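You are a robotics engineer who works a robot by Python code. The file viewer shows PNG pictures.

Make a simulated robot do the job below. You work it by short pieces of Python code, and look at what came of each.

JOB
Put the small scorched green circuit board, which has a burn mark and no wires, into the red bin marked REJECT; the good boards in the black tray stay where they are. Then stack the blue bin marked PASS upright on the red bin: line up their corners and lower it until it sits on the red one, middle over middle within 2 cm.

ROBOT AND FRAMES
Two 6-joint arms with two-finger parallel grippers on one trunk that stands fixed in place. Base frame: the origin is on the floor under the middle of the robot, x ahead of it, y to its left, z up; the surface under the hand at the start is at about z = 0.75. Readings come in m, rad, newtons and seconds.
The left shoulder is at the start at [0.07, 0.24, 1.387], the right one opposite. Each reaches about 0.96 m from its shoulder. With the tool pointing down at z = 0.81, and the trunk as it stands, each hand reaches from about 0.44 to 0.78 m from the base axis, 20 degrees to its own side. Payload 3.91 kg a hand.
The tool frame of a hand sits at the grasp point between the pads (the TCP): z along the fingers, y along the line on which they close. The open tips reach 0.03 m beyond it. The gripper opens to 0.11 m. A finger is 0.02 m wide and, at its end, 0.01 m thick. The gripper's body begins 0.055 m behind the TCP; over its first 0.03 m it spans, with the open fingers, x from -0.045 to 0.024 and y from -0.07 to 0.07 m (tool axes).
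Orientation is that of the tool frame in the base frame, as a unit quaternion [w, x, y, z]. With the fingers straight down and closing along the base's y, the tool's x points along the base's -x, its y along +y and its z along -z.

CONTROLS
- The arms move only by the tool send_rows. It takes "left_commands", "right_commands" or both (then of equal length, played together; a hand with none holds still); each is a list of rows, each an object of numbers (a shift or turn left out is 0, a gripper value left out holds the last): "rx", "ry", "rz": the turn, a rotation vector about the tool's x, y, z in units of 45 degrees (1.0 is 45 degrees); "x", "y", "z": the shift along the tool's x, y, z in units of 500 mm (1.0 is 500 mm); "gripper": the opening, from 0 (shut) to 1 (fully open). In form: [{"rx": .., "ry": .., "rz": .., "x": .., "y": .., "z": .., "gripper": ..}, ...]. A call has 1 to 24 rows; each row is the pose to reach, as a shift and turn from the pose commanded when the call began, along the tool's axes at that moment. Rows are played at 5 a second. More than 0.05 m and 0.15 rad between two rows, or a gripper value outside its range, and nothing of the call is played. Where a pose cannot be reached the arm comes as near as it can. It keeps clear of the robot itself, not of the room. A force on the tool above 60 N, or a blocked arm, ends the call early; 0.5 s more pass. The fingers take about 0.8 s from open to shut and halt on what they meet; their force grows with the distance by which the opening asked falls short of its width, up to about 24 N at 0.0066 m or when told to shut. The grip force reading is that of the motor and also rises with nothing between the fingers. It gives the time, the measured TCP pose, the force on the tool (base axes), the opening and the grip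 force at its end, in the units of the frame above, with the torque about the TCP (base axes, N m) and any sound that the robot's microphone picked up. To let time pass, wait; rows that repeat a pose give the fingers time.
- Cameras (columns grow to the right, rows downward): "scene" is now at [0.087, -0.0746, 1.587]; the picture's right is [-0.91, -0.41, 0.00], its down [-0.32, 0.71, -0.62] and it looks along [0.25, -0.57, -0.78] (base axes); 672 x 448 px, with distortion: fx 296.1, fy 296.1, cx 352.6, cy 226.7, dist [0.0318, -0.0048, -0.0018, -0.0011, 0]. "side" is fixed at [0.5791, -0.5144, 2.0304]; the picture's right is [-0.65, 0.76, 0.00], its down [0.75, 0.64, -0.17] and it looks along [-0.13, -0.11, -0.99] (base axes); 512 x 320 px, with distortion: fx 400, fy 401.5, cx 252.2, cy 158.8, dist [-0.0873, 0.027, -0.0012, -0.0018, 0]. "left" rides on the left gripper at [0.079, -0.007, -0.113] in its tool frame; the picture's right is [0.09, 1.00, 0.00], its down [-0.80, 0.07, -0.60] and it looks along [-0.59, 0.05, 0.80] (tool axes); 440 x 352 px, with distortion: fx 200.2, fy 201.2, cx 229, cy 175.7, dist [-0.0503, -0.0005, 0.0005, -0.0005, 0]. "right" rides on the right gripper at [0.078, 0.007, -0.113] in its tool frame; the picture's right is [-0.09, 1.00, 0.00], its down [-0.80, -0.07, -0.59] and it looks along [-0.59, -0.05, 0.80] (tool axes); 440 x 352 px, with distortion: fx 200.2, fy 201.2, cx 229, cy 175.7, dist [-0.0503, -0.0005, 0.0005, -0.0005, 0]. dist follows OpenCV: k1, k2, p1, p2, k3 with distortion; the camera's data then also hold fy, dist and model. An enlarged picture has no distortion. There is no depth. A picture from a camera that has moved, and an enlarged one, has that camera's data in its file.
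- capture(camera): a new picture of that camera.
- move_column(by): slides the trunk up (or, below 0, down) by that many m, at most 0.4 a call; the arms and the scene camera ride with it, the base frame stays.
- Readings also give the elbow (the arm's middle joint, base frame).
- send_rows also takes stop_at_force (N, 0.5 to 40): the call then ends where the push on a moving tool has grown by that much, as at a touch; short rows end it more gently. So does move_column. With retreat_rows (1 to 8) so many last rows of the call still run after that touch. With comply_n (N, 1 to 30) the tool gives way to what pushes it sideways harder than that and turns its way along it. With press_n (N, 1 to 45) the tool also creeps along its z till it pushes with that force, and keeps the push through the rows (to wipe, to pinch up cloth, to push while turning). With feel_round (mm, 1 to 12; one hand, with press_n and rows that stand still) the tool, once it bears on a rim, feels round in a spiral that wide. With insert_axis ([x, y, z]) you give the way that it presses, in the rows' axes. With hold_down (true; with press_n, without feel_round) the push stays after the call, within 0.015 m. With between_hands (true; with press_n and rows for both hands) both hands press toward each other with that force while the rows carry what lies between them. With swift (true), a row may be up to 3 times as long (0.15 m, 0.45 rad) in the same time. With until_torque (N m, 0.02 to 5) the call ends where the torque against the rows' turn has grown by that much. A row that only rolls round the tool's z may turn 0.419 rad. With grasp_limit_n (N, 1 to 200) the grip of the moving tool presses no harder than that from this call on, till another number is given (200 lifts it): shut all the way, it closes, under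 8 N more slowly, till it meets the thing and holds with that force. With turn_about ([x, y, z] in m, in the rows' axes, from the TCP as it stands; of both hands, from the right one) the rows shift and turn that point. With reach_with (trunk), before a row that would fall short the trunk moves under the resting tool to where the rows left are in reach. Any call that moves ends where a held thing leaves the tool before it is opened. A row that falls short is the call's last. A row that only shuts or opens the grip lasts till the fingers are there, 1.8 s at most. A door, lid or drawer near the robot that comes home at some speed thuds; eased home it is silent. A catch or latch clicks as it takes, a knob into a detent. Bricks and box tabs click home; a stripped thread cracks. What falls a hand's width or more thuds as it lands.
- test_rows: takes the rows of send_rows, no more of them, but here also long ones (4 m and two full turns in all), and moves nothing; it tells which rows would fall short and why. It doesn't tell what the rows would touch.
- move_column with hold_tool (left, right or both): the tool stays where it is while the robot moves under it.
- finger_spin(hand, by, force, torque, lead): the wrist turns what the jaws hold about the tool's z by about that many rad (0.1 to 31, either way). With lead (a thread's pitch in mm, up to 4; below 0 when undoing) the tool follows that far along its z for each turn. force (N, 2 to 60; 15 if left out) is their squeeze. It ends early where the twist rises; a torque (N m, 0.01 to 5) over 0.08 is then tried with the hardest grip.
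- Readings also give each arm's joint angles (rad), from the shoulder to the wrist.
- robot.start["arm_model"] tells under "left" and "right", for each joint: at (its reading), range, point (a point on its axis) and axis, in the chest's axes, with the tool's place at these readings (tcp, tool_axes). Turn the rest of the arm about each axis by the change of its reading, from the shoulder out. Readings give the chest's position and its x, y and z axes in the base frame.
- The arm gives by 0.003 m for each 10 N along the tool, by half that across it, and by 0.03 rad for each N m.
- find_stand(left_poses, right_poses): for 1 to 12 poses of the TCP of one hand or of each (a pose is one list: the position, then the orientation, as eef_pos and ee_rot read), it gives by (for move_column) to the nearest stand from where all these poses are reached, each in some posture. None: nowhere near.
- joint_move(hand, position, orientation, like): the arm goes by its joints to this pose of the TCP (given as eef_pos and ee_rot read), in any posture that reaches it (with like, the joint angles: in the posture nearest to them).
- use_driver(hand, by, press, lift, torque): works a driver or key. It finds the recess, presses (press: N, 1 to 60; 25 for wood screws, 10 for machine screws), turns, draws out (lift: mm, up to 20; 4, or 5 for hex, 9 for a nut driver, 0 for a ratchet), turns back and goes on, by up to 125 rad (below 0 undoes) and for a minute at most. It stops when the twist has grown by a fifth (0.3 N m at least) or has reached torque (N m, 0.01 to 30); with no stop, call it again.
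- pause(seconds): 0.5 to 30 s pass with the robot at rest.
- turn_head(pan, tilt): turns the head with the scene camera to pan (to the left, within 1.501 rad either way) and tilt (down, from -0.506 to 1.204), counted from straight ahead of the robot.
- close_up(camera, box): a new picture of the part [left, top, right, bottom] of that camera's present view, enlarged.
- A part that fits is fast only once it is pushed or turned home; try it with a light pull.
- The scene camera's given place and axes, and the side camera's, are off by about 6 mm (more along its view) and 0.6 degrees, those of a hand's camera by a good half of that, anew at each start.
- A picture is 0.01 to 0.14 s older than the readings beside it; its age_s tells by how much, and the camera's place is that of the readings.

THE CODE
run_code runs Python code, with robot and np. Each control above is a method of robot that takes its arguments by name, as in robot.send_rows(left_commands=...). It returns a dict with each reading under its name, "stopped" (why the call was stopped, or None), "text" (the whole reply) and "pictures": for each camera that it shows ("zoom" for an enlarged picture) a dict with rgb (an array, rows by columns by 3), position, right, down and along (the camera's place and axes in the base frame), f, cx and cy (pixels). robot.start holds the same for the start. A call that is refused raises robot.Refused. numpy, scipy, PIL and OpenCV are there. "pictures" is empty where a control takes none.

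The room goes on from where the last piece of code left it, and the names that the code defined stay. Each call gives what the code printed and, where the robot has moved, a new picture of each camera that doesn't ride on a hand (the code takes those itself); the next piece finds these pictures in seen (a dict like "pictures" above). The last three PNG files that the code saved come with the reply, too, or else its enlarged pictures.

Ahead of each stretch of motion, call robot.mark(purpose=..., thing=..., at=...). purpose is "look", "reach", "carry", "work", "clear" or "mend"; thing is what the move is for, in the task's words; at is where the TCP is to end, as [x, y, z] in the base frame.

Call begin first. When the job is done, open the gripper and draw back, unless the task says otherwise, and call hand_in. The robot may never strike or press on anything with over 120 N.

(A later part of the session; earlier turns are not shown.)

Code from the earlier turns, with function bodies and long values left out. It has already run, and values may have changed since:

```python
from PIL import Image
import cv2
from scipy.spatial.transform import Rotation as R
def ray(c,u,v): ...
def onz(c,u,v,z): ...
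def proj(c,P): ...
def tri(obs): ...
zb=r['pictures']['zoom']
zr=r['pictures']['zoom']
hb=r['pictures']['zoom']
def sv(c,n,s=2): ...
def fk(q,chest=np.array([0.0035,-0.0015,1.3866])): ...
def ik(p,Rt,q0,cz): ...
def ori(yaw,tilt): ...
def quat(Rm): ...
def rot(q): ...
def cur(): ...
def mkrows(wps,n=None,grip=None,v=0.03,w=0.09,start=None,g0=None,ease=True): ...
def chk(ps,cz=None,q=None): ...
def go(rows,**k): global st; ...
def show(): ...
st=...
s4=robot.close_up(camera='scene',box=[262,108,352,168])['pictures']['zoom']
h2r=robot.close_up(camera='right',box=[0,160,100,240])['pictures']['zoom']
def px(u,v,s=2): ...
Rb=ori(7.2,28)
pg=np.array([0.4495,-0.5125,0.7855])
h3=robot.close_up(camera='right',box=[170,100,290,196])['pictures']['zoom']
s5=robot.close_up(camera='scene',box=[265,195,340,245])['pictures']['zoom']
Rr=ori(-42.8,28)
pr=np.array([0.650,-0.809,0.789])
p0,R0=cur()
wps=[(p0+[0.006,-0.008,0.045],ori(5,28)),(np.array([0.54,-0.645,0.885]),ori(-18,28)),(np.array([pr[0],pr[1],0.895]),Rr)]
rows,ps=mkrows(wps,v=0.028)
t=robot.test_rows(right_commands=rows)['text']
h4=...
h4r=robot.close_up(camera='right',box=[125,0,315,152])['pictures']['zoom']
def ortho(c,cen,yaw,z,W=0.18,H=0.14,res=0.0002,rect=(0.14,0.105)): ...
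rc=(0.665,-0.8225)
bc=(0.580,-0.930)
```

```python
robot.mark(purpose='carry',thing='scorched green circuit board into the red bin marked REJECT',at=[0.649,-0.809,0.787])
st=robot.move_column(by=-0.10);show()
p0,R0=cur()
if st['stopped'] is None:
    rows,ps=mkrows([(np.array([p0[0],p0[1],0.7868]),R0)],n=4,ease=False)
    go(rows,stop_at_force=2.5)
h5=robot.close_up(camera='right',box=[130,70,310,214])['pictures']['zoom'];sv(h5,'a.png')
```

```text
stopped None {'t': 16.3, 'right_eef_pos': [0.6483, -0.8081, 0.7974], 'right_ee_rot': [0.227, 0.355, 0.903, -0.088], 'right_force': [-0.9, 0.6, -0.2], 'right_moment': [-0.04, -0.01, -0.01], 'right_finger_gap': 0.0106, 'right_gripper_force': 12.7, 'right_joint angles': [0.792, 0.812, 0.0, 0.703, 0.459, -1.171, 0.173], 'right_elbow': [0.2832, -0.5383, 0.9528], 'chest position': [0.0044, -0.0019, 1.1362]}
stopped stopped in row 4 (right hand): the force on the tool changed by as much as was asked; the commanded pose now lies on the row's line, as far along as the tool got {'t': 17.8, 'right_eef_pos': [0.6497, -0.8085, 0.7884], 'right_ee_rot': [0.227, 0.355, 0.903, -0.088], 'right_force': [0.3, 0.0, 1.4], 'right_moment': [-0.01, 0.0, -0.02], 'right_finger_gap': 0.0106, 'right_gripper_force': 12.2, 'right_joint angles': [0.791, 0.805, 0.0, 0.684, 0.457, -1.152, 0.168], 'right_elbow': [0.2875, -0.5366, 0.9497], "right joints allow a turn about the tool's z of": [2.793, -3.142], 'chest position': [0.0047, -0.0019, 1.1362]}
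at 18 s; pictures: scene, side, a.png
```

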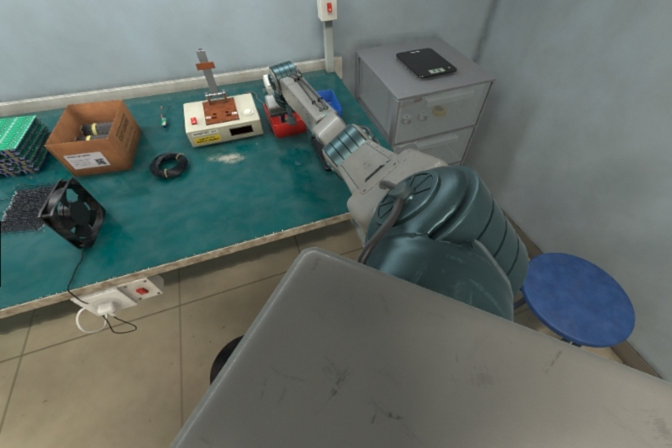

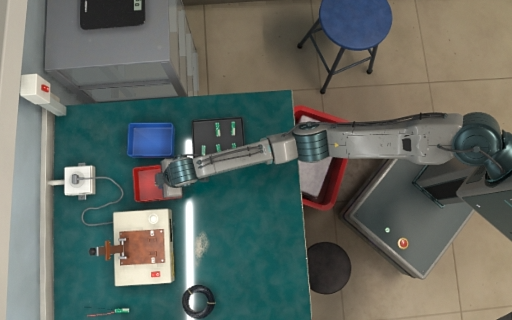

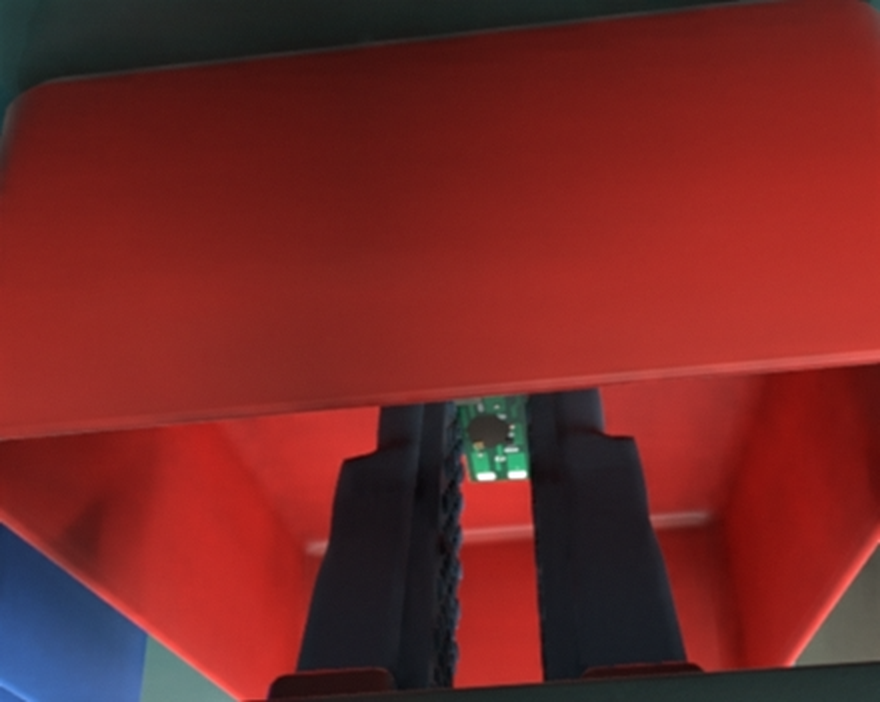

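```python
p0,R0=cur()
yb=-48.7
def uv(yaw): a=np.radians(yaw);return np.array([np.cos(a),np.sin(a),0]),np.array([-np.sin(a),np.cos(a),0])
ub,vb=uv(yb)
Rg=ori(yb,45)
gb=np.array([0.578,-0.9345,0.792])-0.0515*vb-0.006*ub
preb=gb-0.012*ub+[0,0,0.055]
print(gb,preb)
wps=[(p0+[-0.003,0.002,0.05],R0),(np.array([0.625,-0.83,0.868]),ori(-44,32)),(np.array([0.56,-0.912,0.868]),ori(-47,41)),(preb,Rg)]
rows,ps=mkrows(wps,v=0.022)
chk(ps+[(gb,Rg)])
t=robot.test_rows(right_commands=mkrows(wps+[(gb,Rg)],v=0.022)[0])['text'];print(t)
if 'every row' in t:
    robot.mark(purpose='clear',thing='scorched green circuit board',at=(p0+[0,0,0.05]).tolist())
    go([dict(gripper=0.3)]*2)
    if st['right_finger_gap']>0.025:
        robot.mark(purpose='reach',thing='blue bin marked PASS',at=gb.tolist())
        rows,ps=mkrows(wps,v=0.022)
        go(rows)
        h6=robot.capture(camera='right')['pictures']['right'];sv(h6,'a.png',2.5)
        h6z=robot.close_up(camera='right',box=[180,30,400,206])['pictures']['zoom'];sv(h6z,'b.png',2.5)
        z6=robot.close_up(camera='side',box=[100,110,220,205])['pictures']['zoom'];sv(z6,'c.png')
```

```text
[ 0.5353 -0.964   0.792 ] [ 0.5274 -0.955   0.847 ]
[ 0.65  -0.808  0.798] [ 0.82  0.8   0.    0.65  0.44 -1.15  0.16] 0.0
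[ 0.649 -0.807  0.811] [ 0.82  0.81  0.    0.69  0.44 -1.19  0.16] 0.0
[ 0.648 -0.807  0.826] [ 0.82  0.82  0.    0.72  0.45 -1.22  0.17] 0.0
[ 0.646 -0.807  0.841] [ 0.82  0.83  0.    0.76  0.45 -1.26  0.18] 0.0
[ 0.638 -0.816  0.859] [ 0.79  0.86  0.    0.81  0.48 -1.27  0.2 ] 0.0
[ 0.625 -0.83   0.868] [ 0.75  0.9   0.    0.85  0.51 -1.24  0.22] 0.0
[ 0.612 -0.846  0.868] [ 0.7   0.94  0.    0.87  0.55 -1.2   0.23] 0.0
[ 0.597 -0.864  0.868] [ 0.66  0.98  0.    0.87  0.59 -1.14  0.23] 0.0
[ 0.583 -0.882  0.868] [ 0.62  1.01  0.    0.87  0.63 -1.09  0.24] 0.0
[ 0.569 -0.9    0.868] [ 0.58  1.04  0.    0.85  0.67 -1.03  0.23] 0.0
[ 0.557 -0.916  0.868] [ 0.56  1.07  0.    0.84  0.7  -0.98  0.23] 0.0
[ 0.547 -0.929  0.864] [ 0.53  1.08  0.    0.81  0.72 -0.93  0.22] 0.0
[ 0.538 -0.94   0.857] [ 0.52  1.09  0.    0.78  0.74 -0.89  0.2 ] 0.0
[ 0.532 -0.949  0.851] [ 0.51  1.09  0.    0.75  0.76 -0.85  0.19] 0.0
[ 0.527 -0.955  0.847] [ 0.51  1.09  0.    0.73  0.77 -0.82  0.17] 0.0
[ 0.535 -0.964  0.792] [ 0.67  1.    0.    0.47  0.73 -0.69 -0.01] 0.0
every row is in reach
stopped None {'t': 18.7, 'right_eef_pos': [0.6477, -0.8085, 0.7885], 'right_ee_rot': [0.226, 0.355, 0.903, -0.088], 'right_force': [-0.1, -0.1, 0.3], 'right_mean force': [0.15, 0.21, 0.52], 'right_moment': [-0.03, -0.01, 0.02], 'right_finger_gap': 0.0329, 'right_gripper_force': 0.1, 'right_joint angles': [0.794, 0.805, 0.0, 0.679, 0.456, -1.152, 0.164], 'right_elbow': [0.2867, -0.537, 0.953], "right joints allow a turn about the tool's z of": [2.793, -3.142], 'chest position': [0.0048, -0.002, 1.1362]}
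stopped None {'t': 22.2, 'right_eef_pos': [0.5268, -0.9545, 0.8484], 'right_ee_rot': [0.347, 0.383, 0.841, -0.161], 'right_force': [0.4, 0.1, -0.3], 'right_moment': [-0.03, -0.01, -0.03], 'right_finger_gap': 0.0329, 'right_gripper_force': 0.0, 'right_joint angles': [0.468, 1.115, 0.0, 0.782, 0.768, -0.833, 0.222], 'right_elbow': [0.1679, -0.6089, 0.9833], "right joints allow a turn about the tool's z of": [2.793, -3.142], 'chest position': [0.0028, -0.0033, 1.1359]}
at 22 s; pictures: scene, side, a.png, b.png, c.png
```

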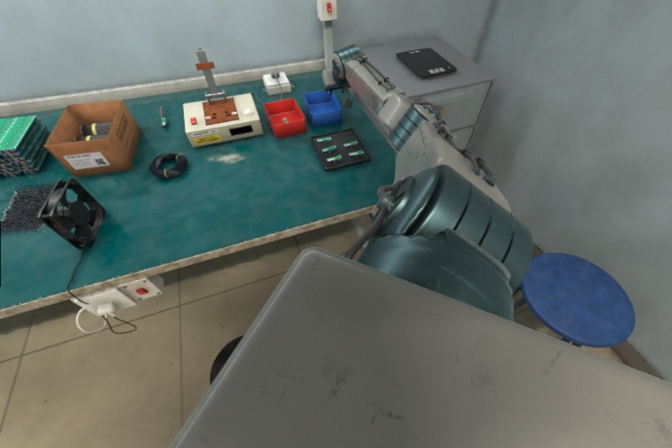

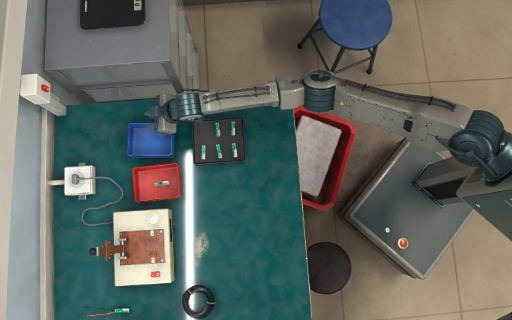

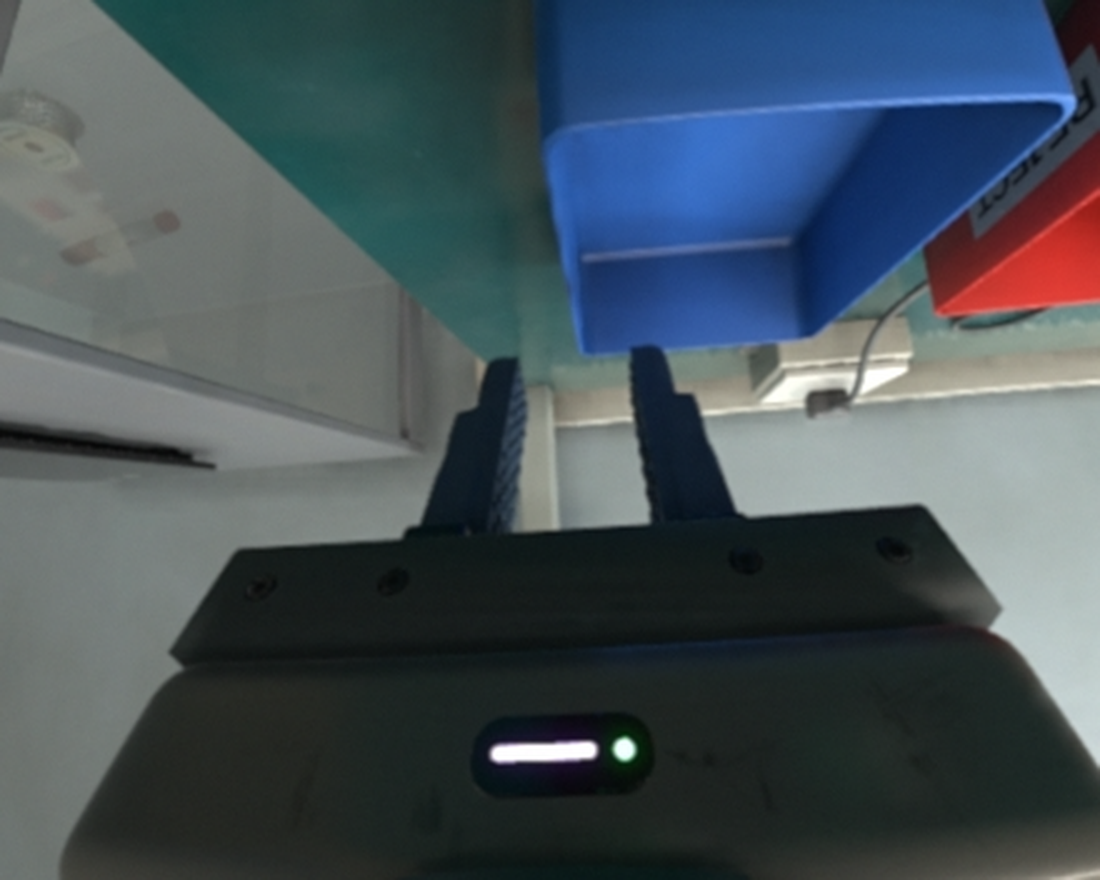

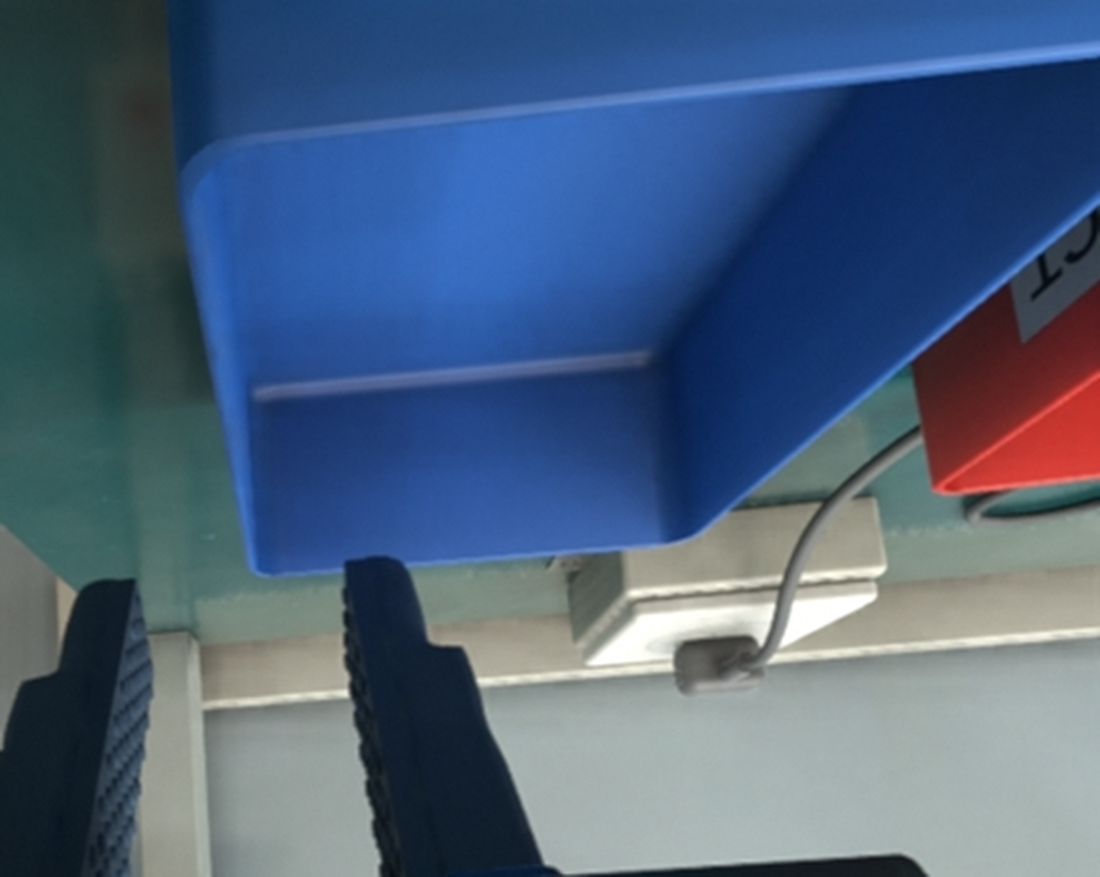

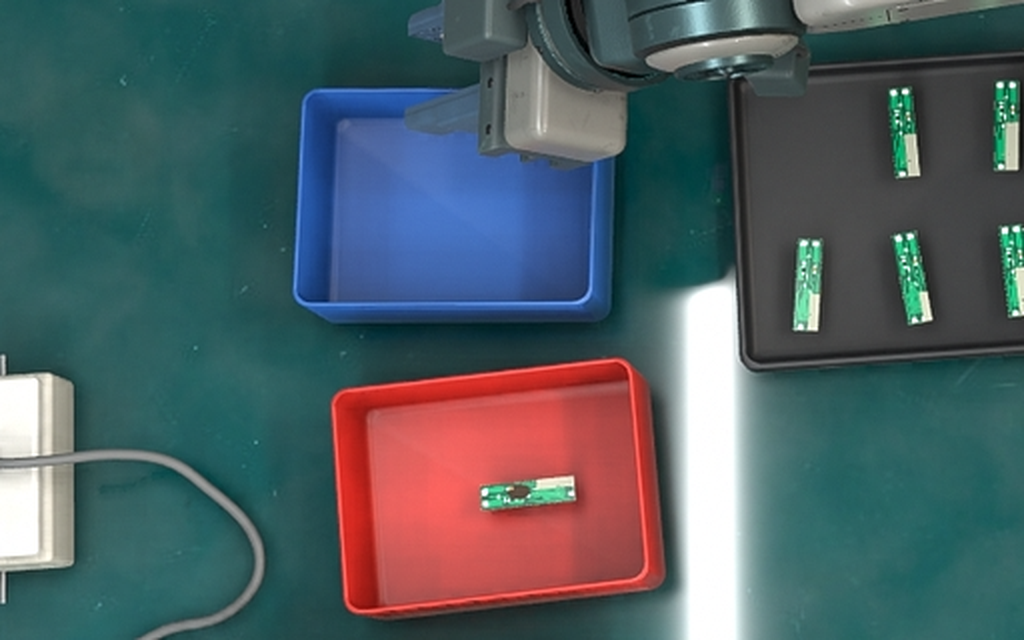

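```python
h6y=robot.close_up(camera='right',box=[205,0,440,188])['pictures']['zoom']
bc=(0.578,-0.9345)
Image.fromarray(np.vstack([np.hstack([ortho(h6y,bc,yb,.8,res=.00025),ortho(h6y,bc,yb,.802,res=.00025)]),np.hstack([ortho(z6,bc,yb,.801,res=.00025),ortho(z6,rc,-42.8,.801,res=.00025)])])).save('a.png')
p0,R0=cur()
print('tcp v',(p0-np.r_[bc,0])@vb)
for u_,v_ in [(190,215),(215,350),(250,560)]:
    P=onz(h6z,*px(u_,v_,2.5),0.801);print((P-np.r_[bc,0])@ub,(P-np.r_[bc,0])@vb)
for u_,v_ in [(135,580),(346,562)]:
    o,d=ray(h6z,*px(u_,v_,2.5));o=R0.T@(o-p0);d=R0.T@d;print(o+d*(0.029-o[2])/d[2])
```

```text
tcp v -0.05166475699459845
-0.061553044802917484 -0.049334736264045366
-0.034285867473248015 -0.04894407515651543
0.0555245479195741 -0.04856084022279033
[ 0.0068 -0.0146  0.029 ]
[0.0071 0.0212 0.029 ]
at 22 s; pictures: a.png
```

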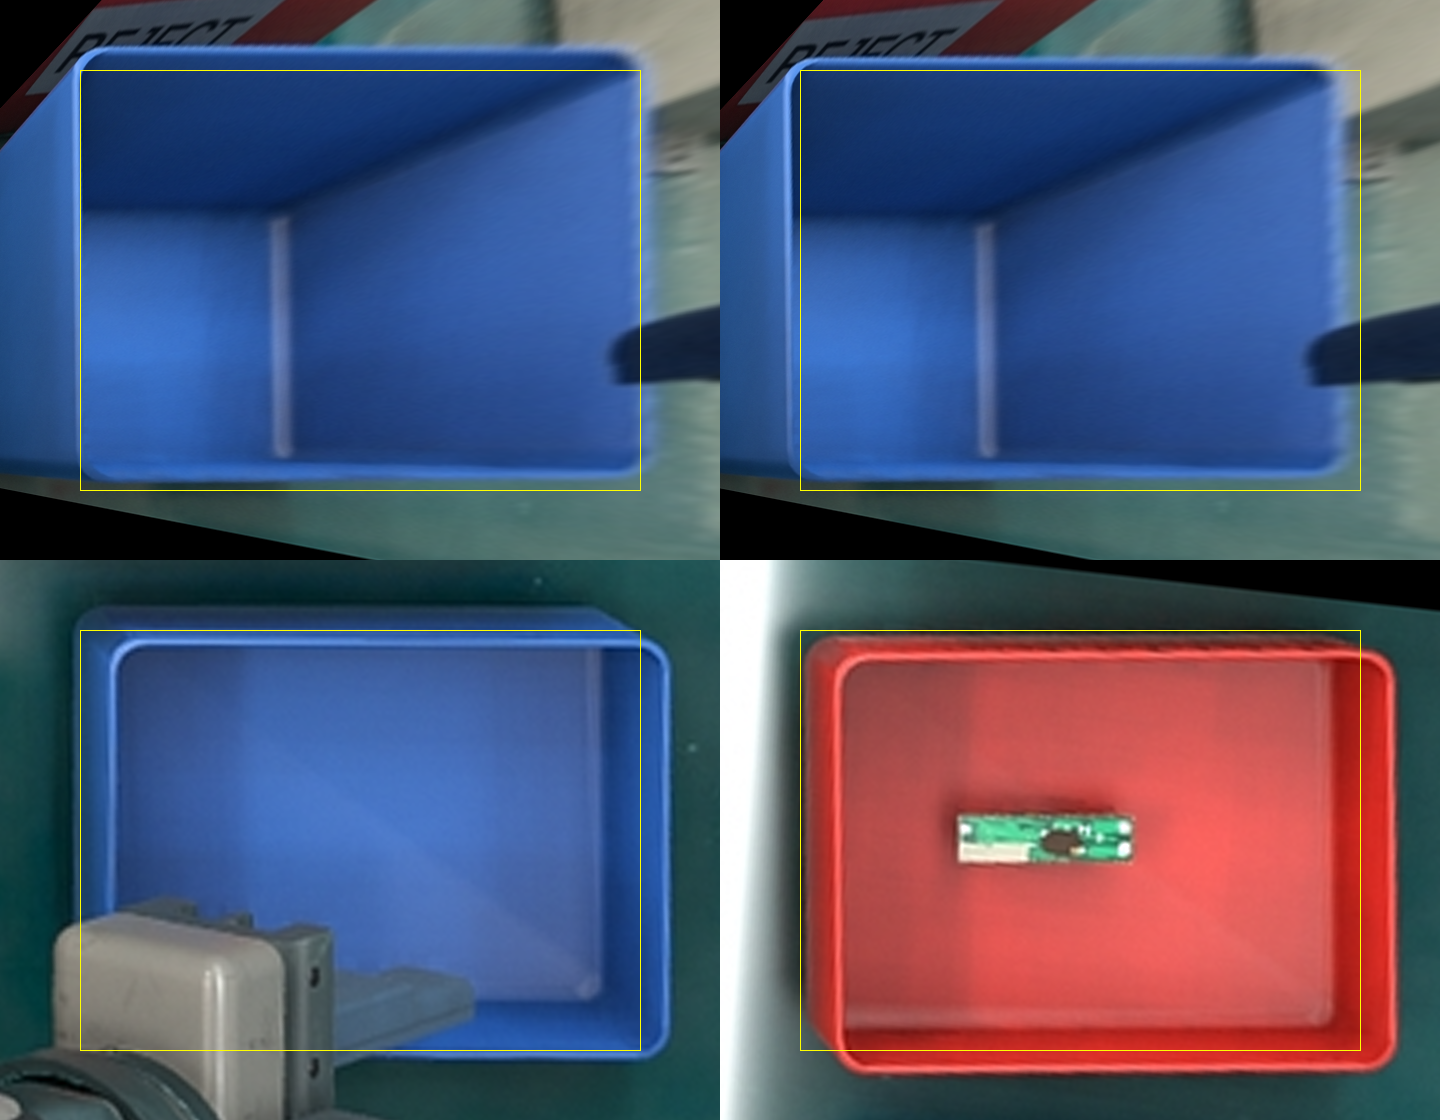

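```python
robot.mark(purpose='reach',thing='blue bin marked PASS',at=gb.tolist())
rows,ps=mkrows([(gb,Rg)],n=6,start=(preb,Rg))
go(rows)
if st['stopped'] is None and np.linalg.norm(st['right_force'])<3:
    go([dict(gripper=0.15),dict(gripper=0.0),dict(gripper=0.0)],grasp_limit_n=200)
h7=robot.capture(camera='right')['pictures']['right'];sv(h7,'a.png',2.5)
h7z=robot.close_up(camera='right',box=[200,20,440,212])['pictures']['zoom']
z7=robot.close_up(camera='side',box=[100,110,220,205])['pictures']['zoom']
s7=robot.close_up(camera='scene',box=[255,65,385,155])['pictures']['zoom'];sv(s7,'c.png')
Image.fromarray(np.hstack([ortho(z7,bc,yb,.801,res=.00025),ortho(z7,rc,-42.8,.801,res=.00025)])).save('b.png')
pgr,Rgr=cur()
```

```text
stopped None {'t': 23.7, 'right_eef_pos': [0.5368, -0.9634, 0.7911], 'right_ee_rot': [0.347, 0.38, 0.842, -0.161], 'right_force': [0.1, 0.9, 0.0], 'right_moment': [0.04, 0.02, -0.03], 'right_finger_gap': 0.0329, 'right_gripper_force': 0.0, 'right_joint angles': [0.62, 1.014, 0.0, 0.532, 0.724, -0.705, 0.049], 'right_elbow': [0.2133, -0.5913, 0.968], "right joints allow a turn about the tool's z of": [2.967, -2.967], 'chest position': [0.0032, -0.0032, 1.1359]}
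stopped None {'t': 25.1, 'right_eef_pos': [0.5365, -0.9633, 0.7914], 'right_ee_rot': [0.349, 0.383, 0.84, -0.159], 'right_force': [-0.7, -0.2, 0.2], 'right_mean force': [-0.33, -0.1, 0.36], 'right_moment': [-0.08, -0.04, 0.01], 'right_finger_gap': 0.0025, 'right_gripper_force': 23.8, 'right_joint angles': [0.618, 1.014, 0.0, 0.532, 0.737, -0.703, 0.045], 'right_elbow': [0.2133, -0.5913, 0.968], "right joints allow a turn about the tool's z of": [2.967, -2.967], 'chest position': [0.0029, -0.003, 1.1359]}
at 25 s; pictures: scene, side, a.png, c.png, b.png
```

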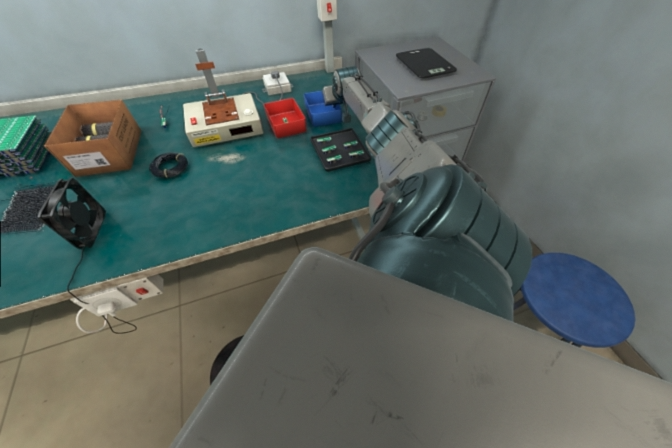

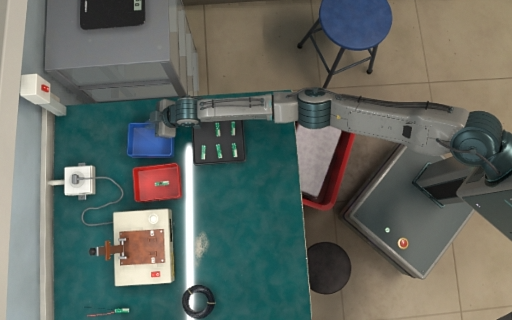

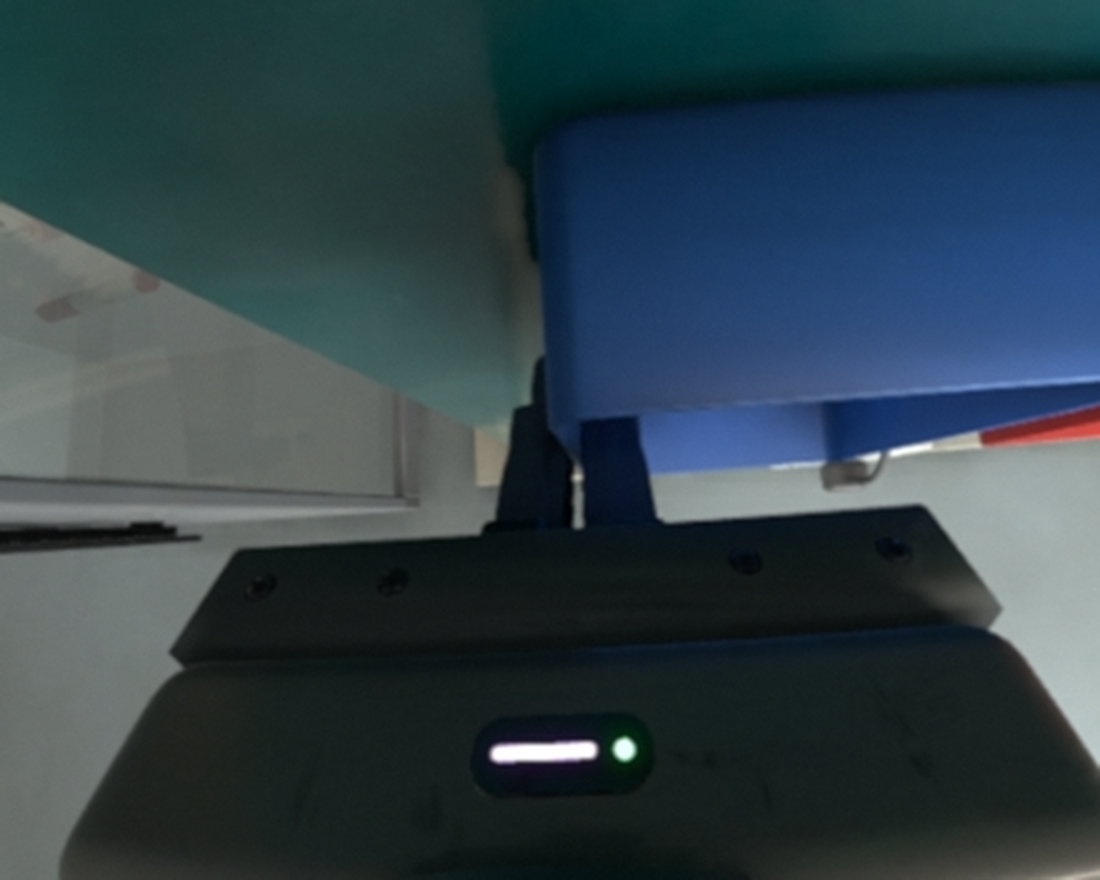

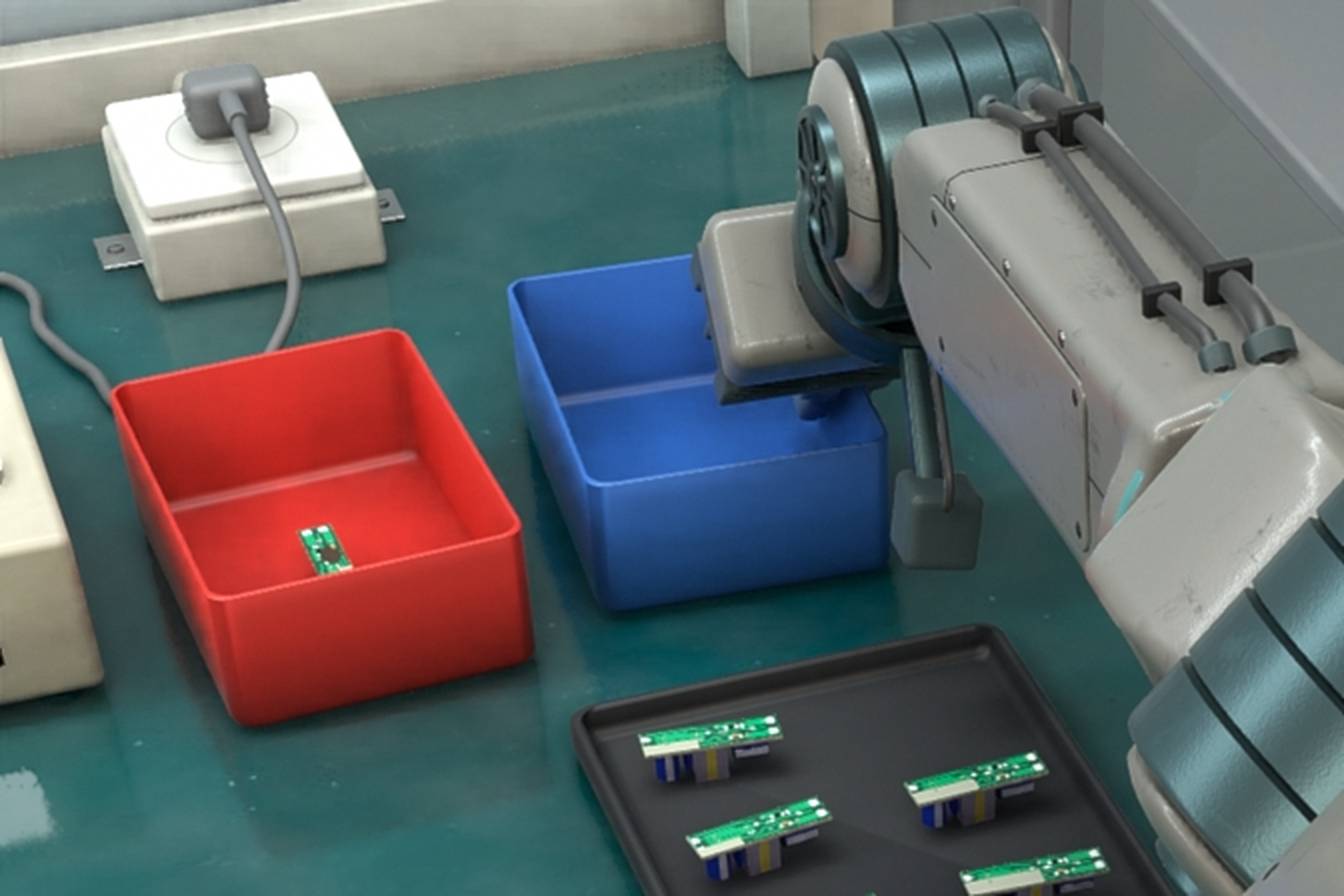

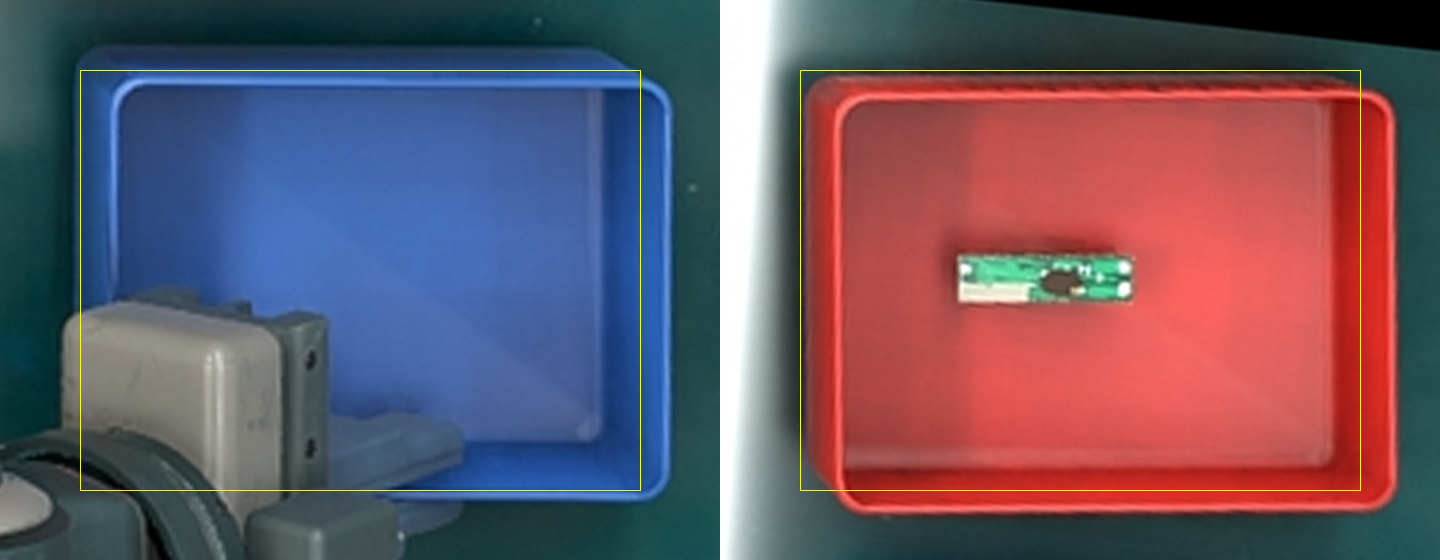

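```python
ur,vr=uv(-42.8)
rs_=np.r_[rc,0]+0.00875*ur-0.0054*vr; bs_=np.r_[bc,0]+0.00775*ub-0.00225*vb
dR=R.from_euler('z',6.45,degrees=True).as_matrix()
cb=np.r_[bc,0]+[0.0003,0.0003,0]
pt=cb+(rs_-bs_)+dR@(pgr-cb);Rt=dR@Rgr
print(rs_,pt)
pst=pt+[0,0,0.051]
wps=[(pgr+[0,0,0.045],Rgr),(pgr+0.2*(pt-pgr)+[0,0,0.076],R.from_euler('z',1.3,degrees=True).as_matrix()@Rgr),(pgr+0.8*(pt-pgr)+[0,0,0.076],R.from_euler('z',5.3,degrees=True).as_matrix()@Rgr),(pt+[0,0,0.064],Rt)]
rows,ps=mkrows(wps,v=0.017)
t=robot.test_rows(right_commands=rows)['text'];print(len(rows),t)
if 'every row' in t:
    robot.mark(purpose='carry',thing='blue bin marked PASS onto the red bin',at=pst.tolist())
    go(rows)
    h8=robot.capture(camera='right')['pictures']['right'];sv(h8,'a.png',2.5)
    h8z=robot.close_up(camera='right',box=[200,0,440,192])['pictures']['zoom']
    z8=robot.close_up(camera='side',box=[115,148,195,208])['pictures']['zoom']
    s8=robot.close_up(camera='scene',box=[240,65,340,145])['pictures']['zoom'];sv(s8,'c.png')
    dz=st['right_eef_pos'][2]-pgr[2]
    Image.fromarray(np.hstack([ortho(z8,rs_,-42.45,.801+dz,res=.00025),ortho(z8,rs_,-42.45,.801,res=.00025)])).save('b.png')
```

```text
[ 0.6678 -0.8324  0.    ] [ 0.6264 -0.8584  0.7914]
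15 every row is in reach
stopped None {'t': 28.7, 'right_eef_pos': [0.6261, -0.8582, 0.8572], 'right_ee_rot': [0.359, 0.331, 0.861, -0.14], 'right_force': [-0.7, 0.0, -0.1], 'right_moment': [-0.03, -0.02, 0.0], 'right_finger_gap': 0.0025, 'right_gripper_force': 24.1, 'right_joint angles': [0.597, 0.956, 0.0, 0.92, 0.565, -0.956, 0.257], 'right_elbow': [0.222, -0.575, 0.9498], "right joints allow a turn about the tool's z of": [2.618, -3.142], 'chest position': [0.0033, -0.0031, 1.1359]}
at 29 s; pictures: scene, side, a.png, c.png, b.png
```

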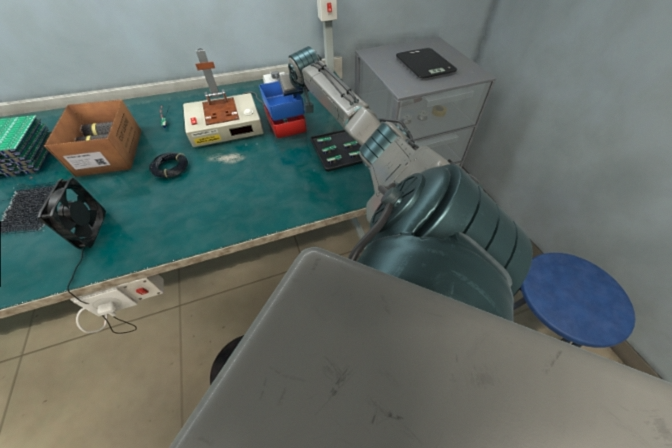

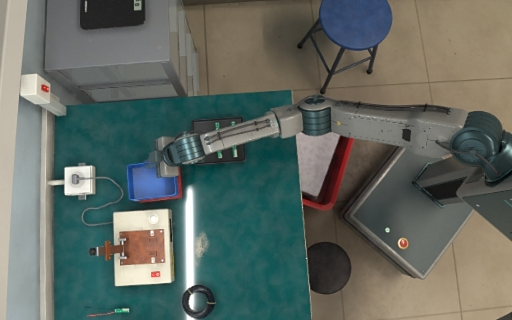

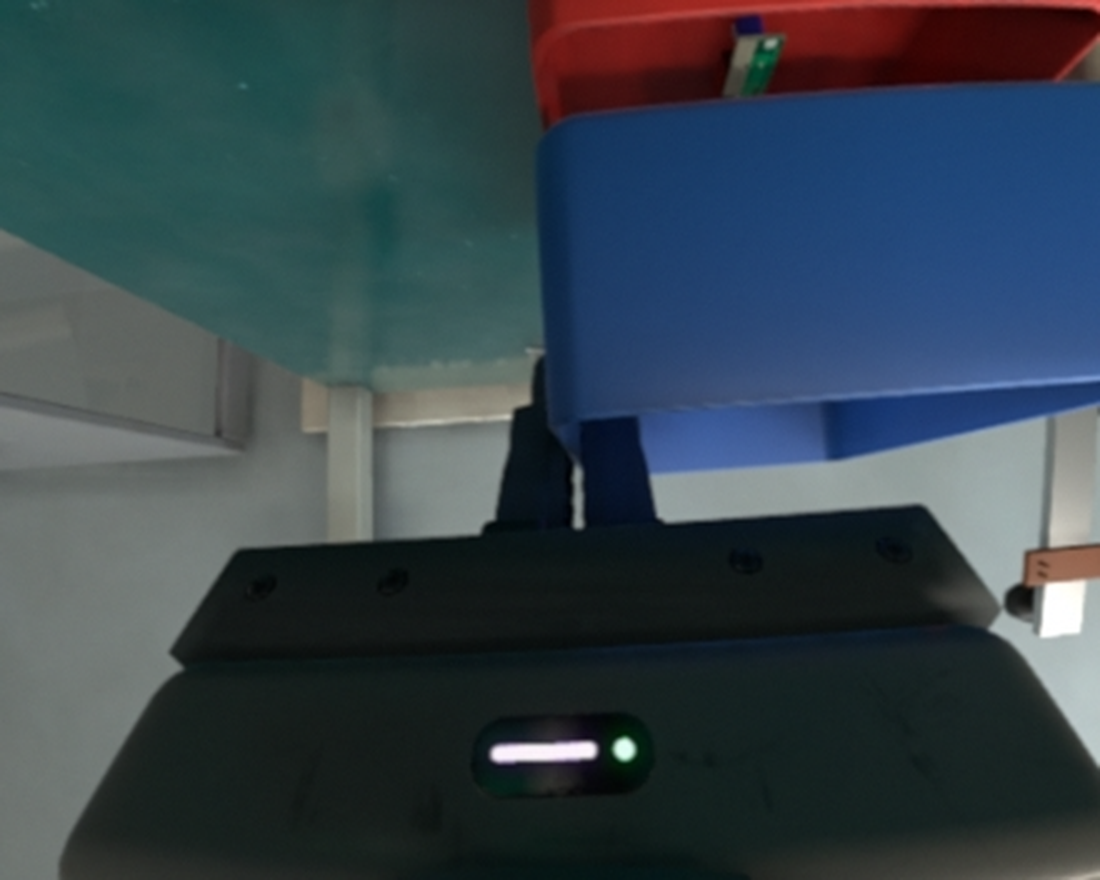

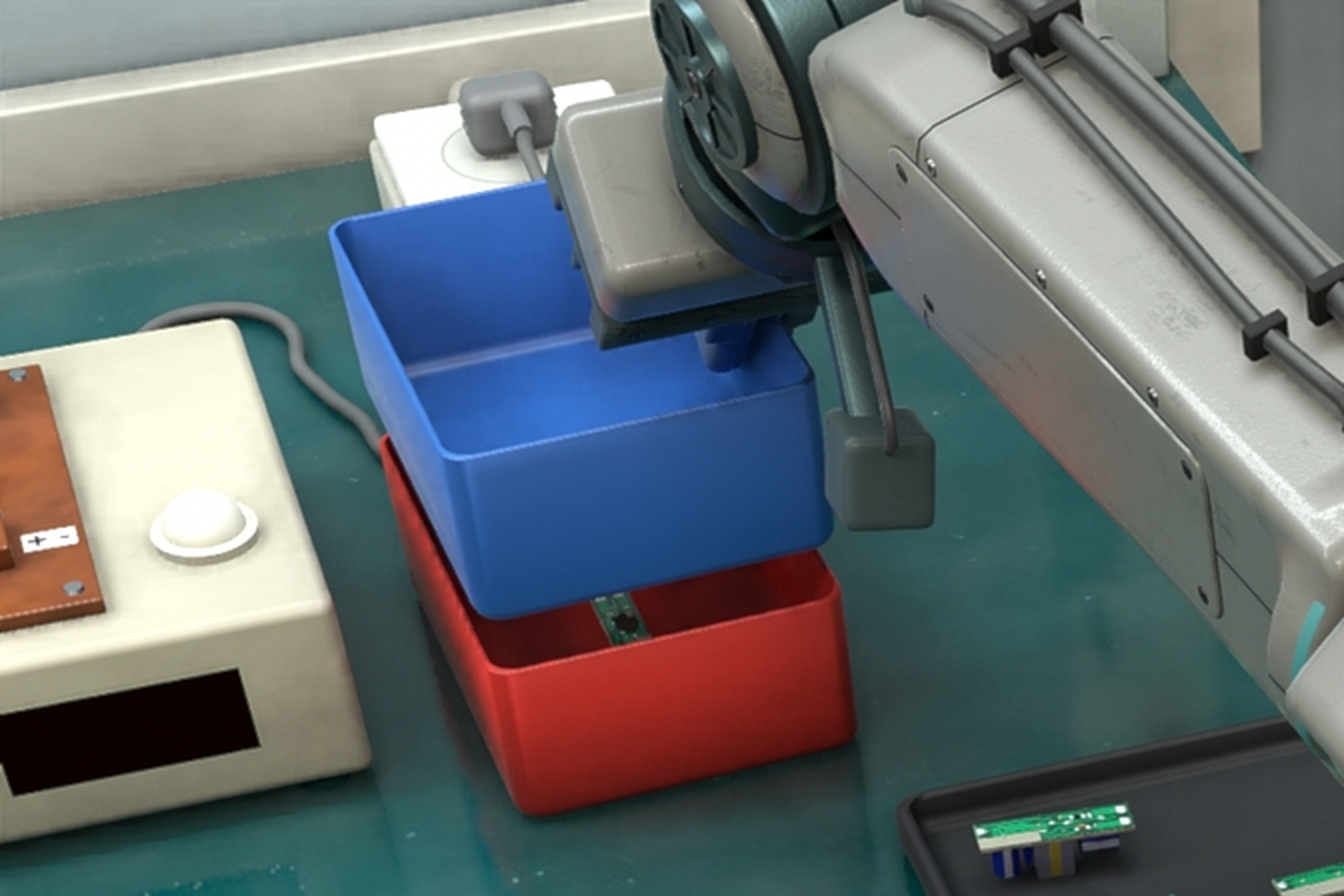

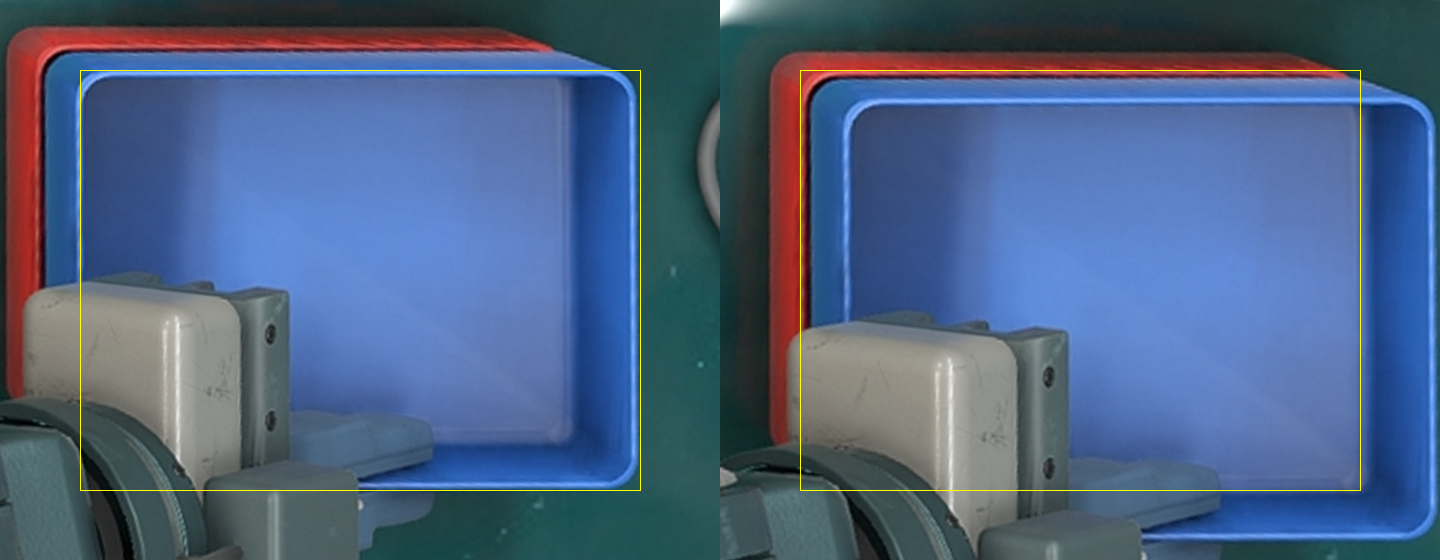

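```python
rsc=np.r_[rc,0]-0.002*ur+0.008*vr
Image.fromarray(np.vstack([np.hstack([ortho(s7,rsc,-42.45,.801,res=.00025),ortho(s8,rsc,-42.45,.801,res=.00025)]),np.hstack([ortho(s8,rsc,-42.45,.801+dz,res=.00025),ortho(s8,rsc,-42.45,.75+dz,res=.00025)])])).save('a.png')
sv(h8z,'b.png',2.5)
p0,R0=cur();print(np.degrees(R.from_matrix(R0@Rgr.T).as_rotvec()),p0-pt)
```

```text
[-0.3074 -0.0092  6.8776] [-0.0003  0.0002  0.0658]
at 29 s; pictures: a.png, b.png
```

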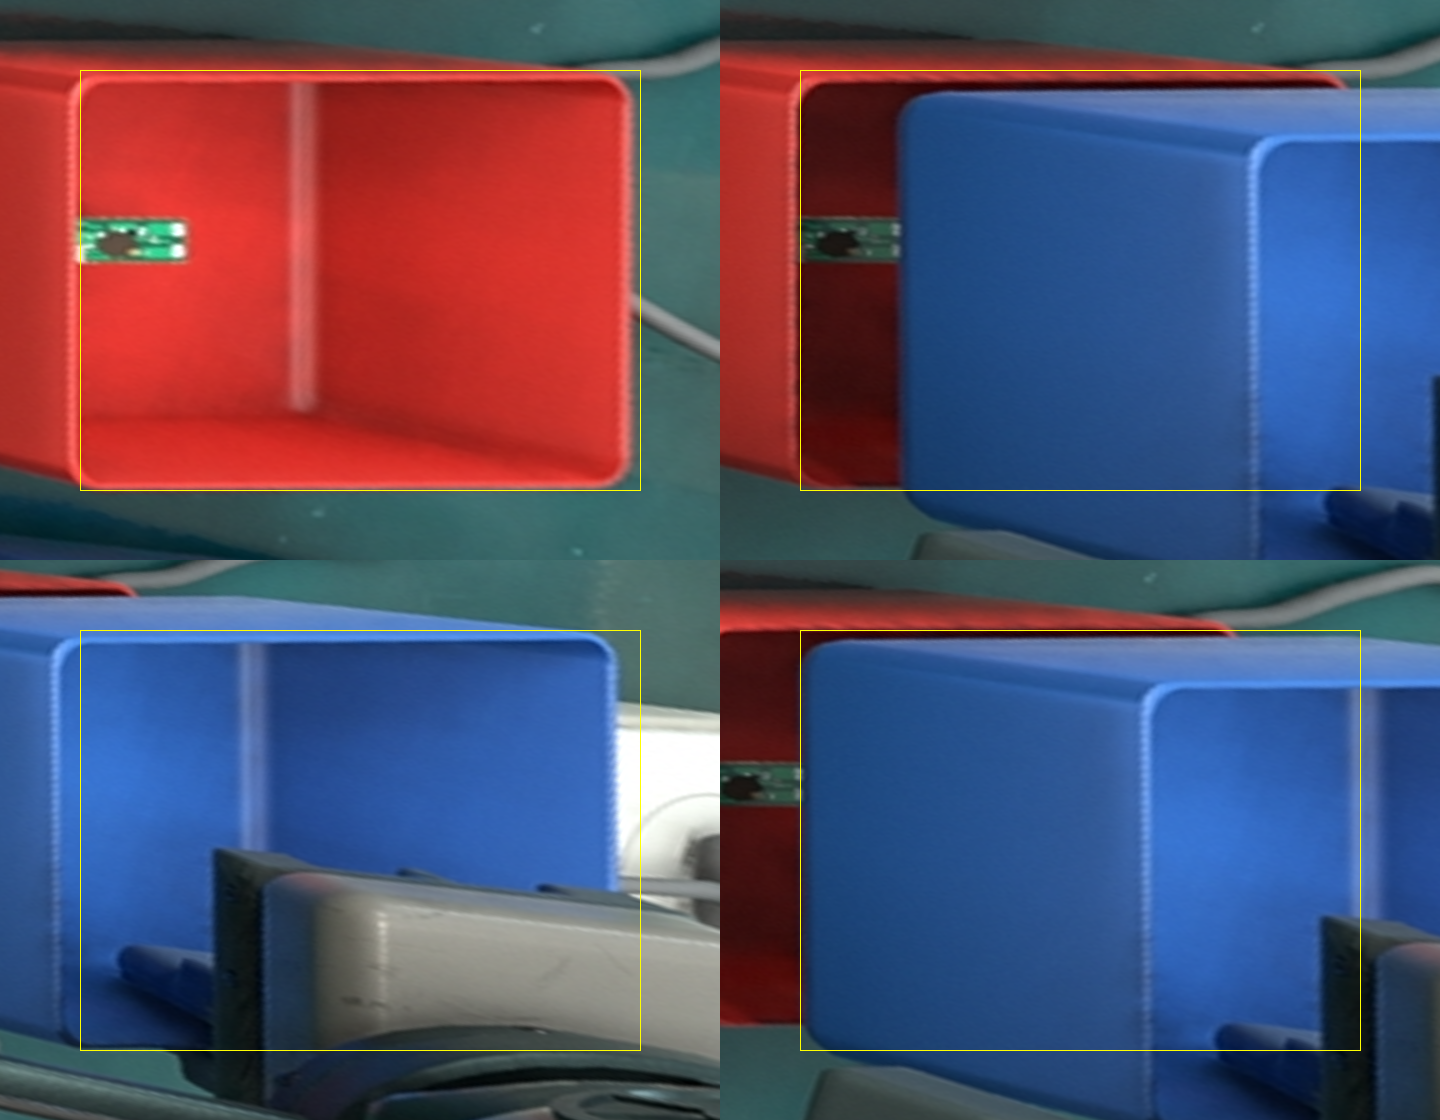

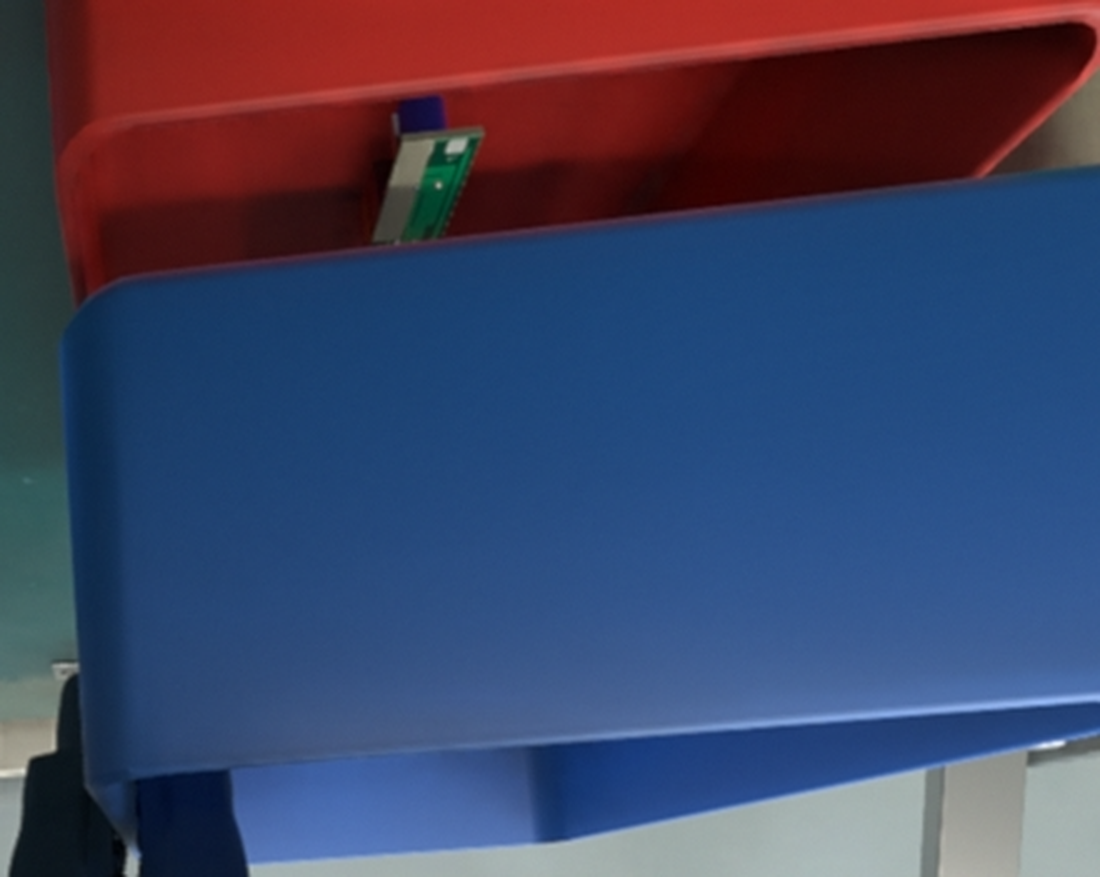

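```python
robot.mark(purpose='carry',thing='blue bin marked PASS onto the red bin',at=pst.tolist())
p0,R0=cur()
rows,ps=mkrows([(p0+0.0003*ur+[0,0,-0.018],R0)],n=9,ease=False)
go(rows,stop_at_force=3)
def look():
    global h9z,z9,s9
    h9z=robot.close_up(camera='right',box=[200,0,440,192])['pictures']['zoom'];sv(h9z,'a.png',2.5)
    z9=robot.close_up(camera='side',box=[115,148,195,208])['pictures']['zoom']
    s9=robot.close_up(camera='scene',box=[245,78,330,142])['pictures']['zoom'];sv(s9,'c.png')
    Image.fromarray(np.hstack([ortho(z9,rs_,-42.45,.851,res=.00025),ortho(z9,rs_,-42.45,.801,res=.00025)])).save('b.png')
look()
```

```text
stopped stopped in row 9 (right hand): the force on the tool changed by as much as was asked; the commanded pose now lies on the row's line, as far along as the tool got {'t': 31.2, 'right_eef_pos': [0.626, -0.8579, 0.8414], 'right_ee_rot': [0.357, 0.333, 0.861, -0.139], 'right_force': [-0.1, 0.0, 1.0], 'right_moment': [0.03, 0.08, 0.04], 'right_finger_gap': 0.0025, 'right_gripper_force': 24.1, 'right_joint angles': [0.592, 0.941, 0.0, 0.897, 0.562, -0.929, 0.253], 'right_elbow': [0.2191, -0.5683, 0.9473], "right joints allow a turn about the tool's z of": [2.618, -3.142], 'chest position': [0.0032, -0.0028, 1.1359]}
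at 31 s; pictures: scene, side, a.png, c.png, b.png
```

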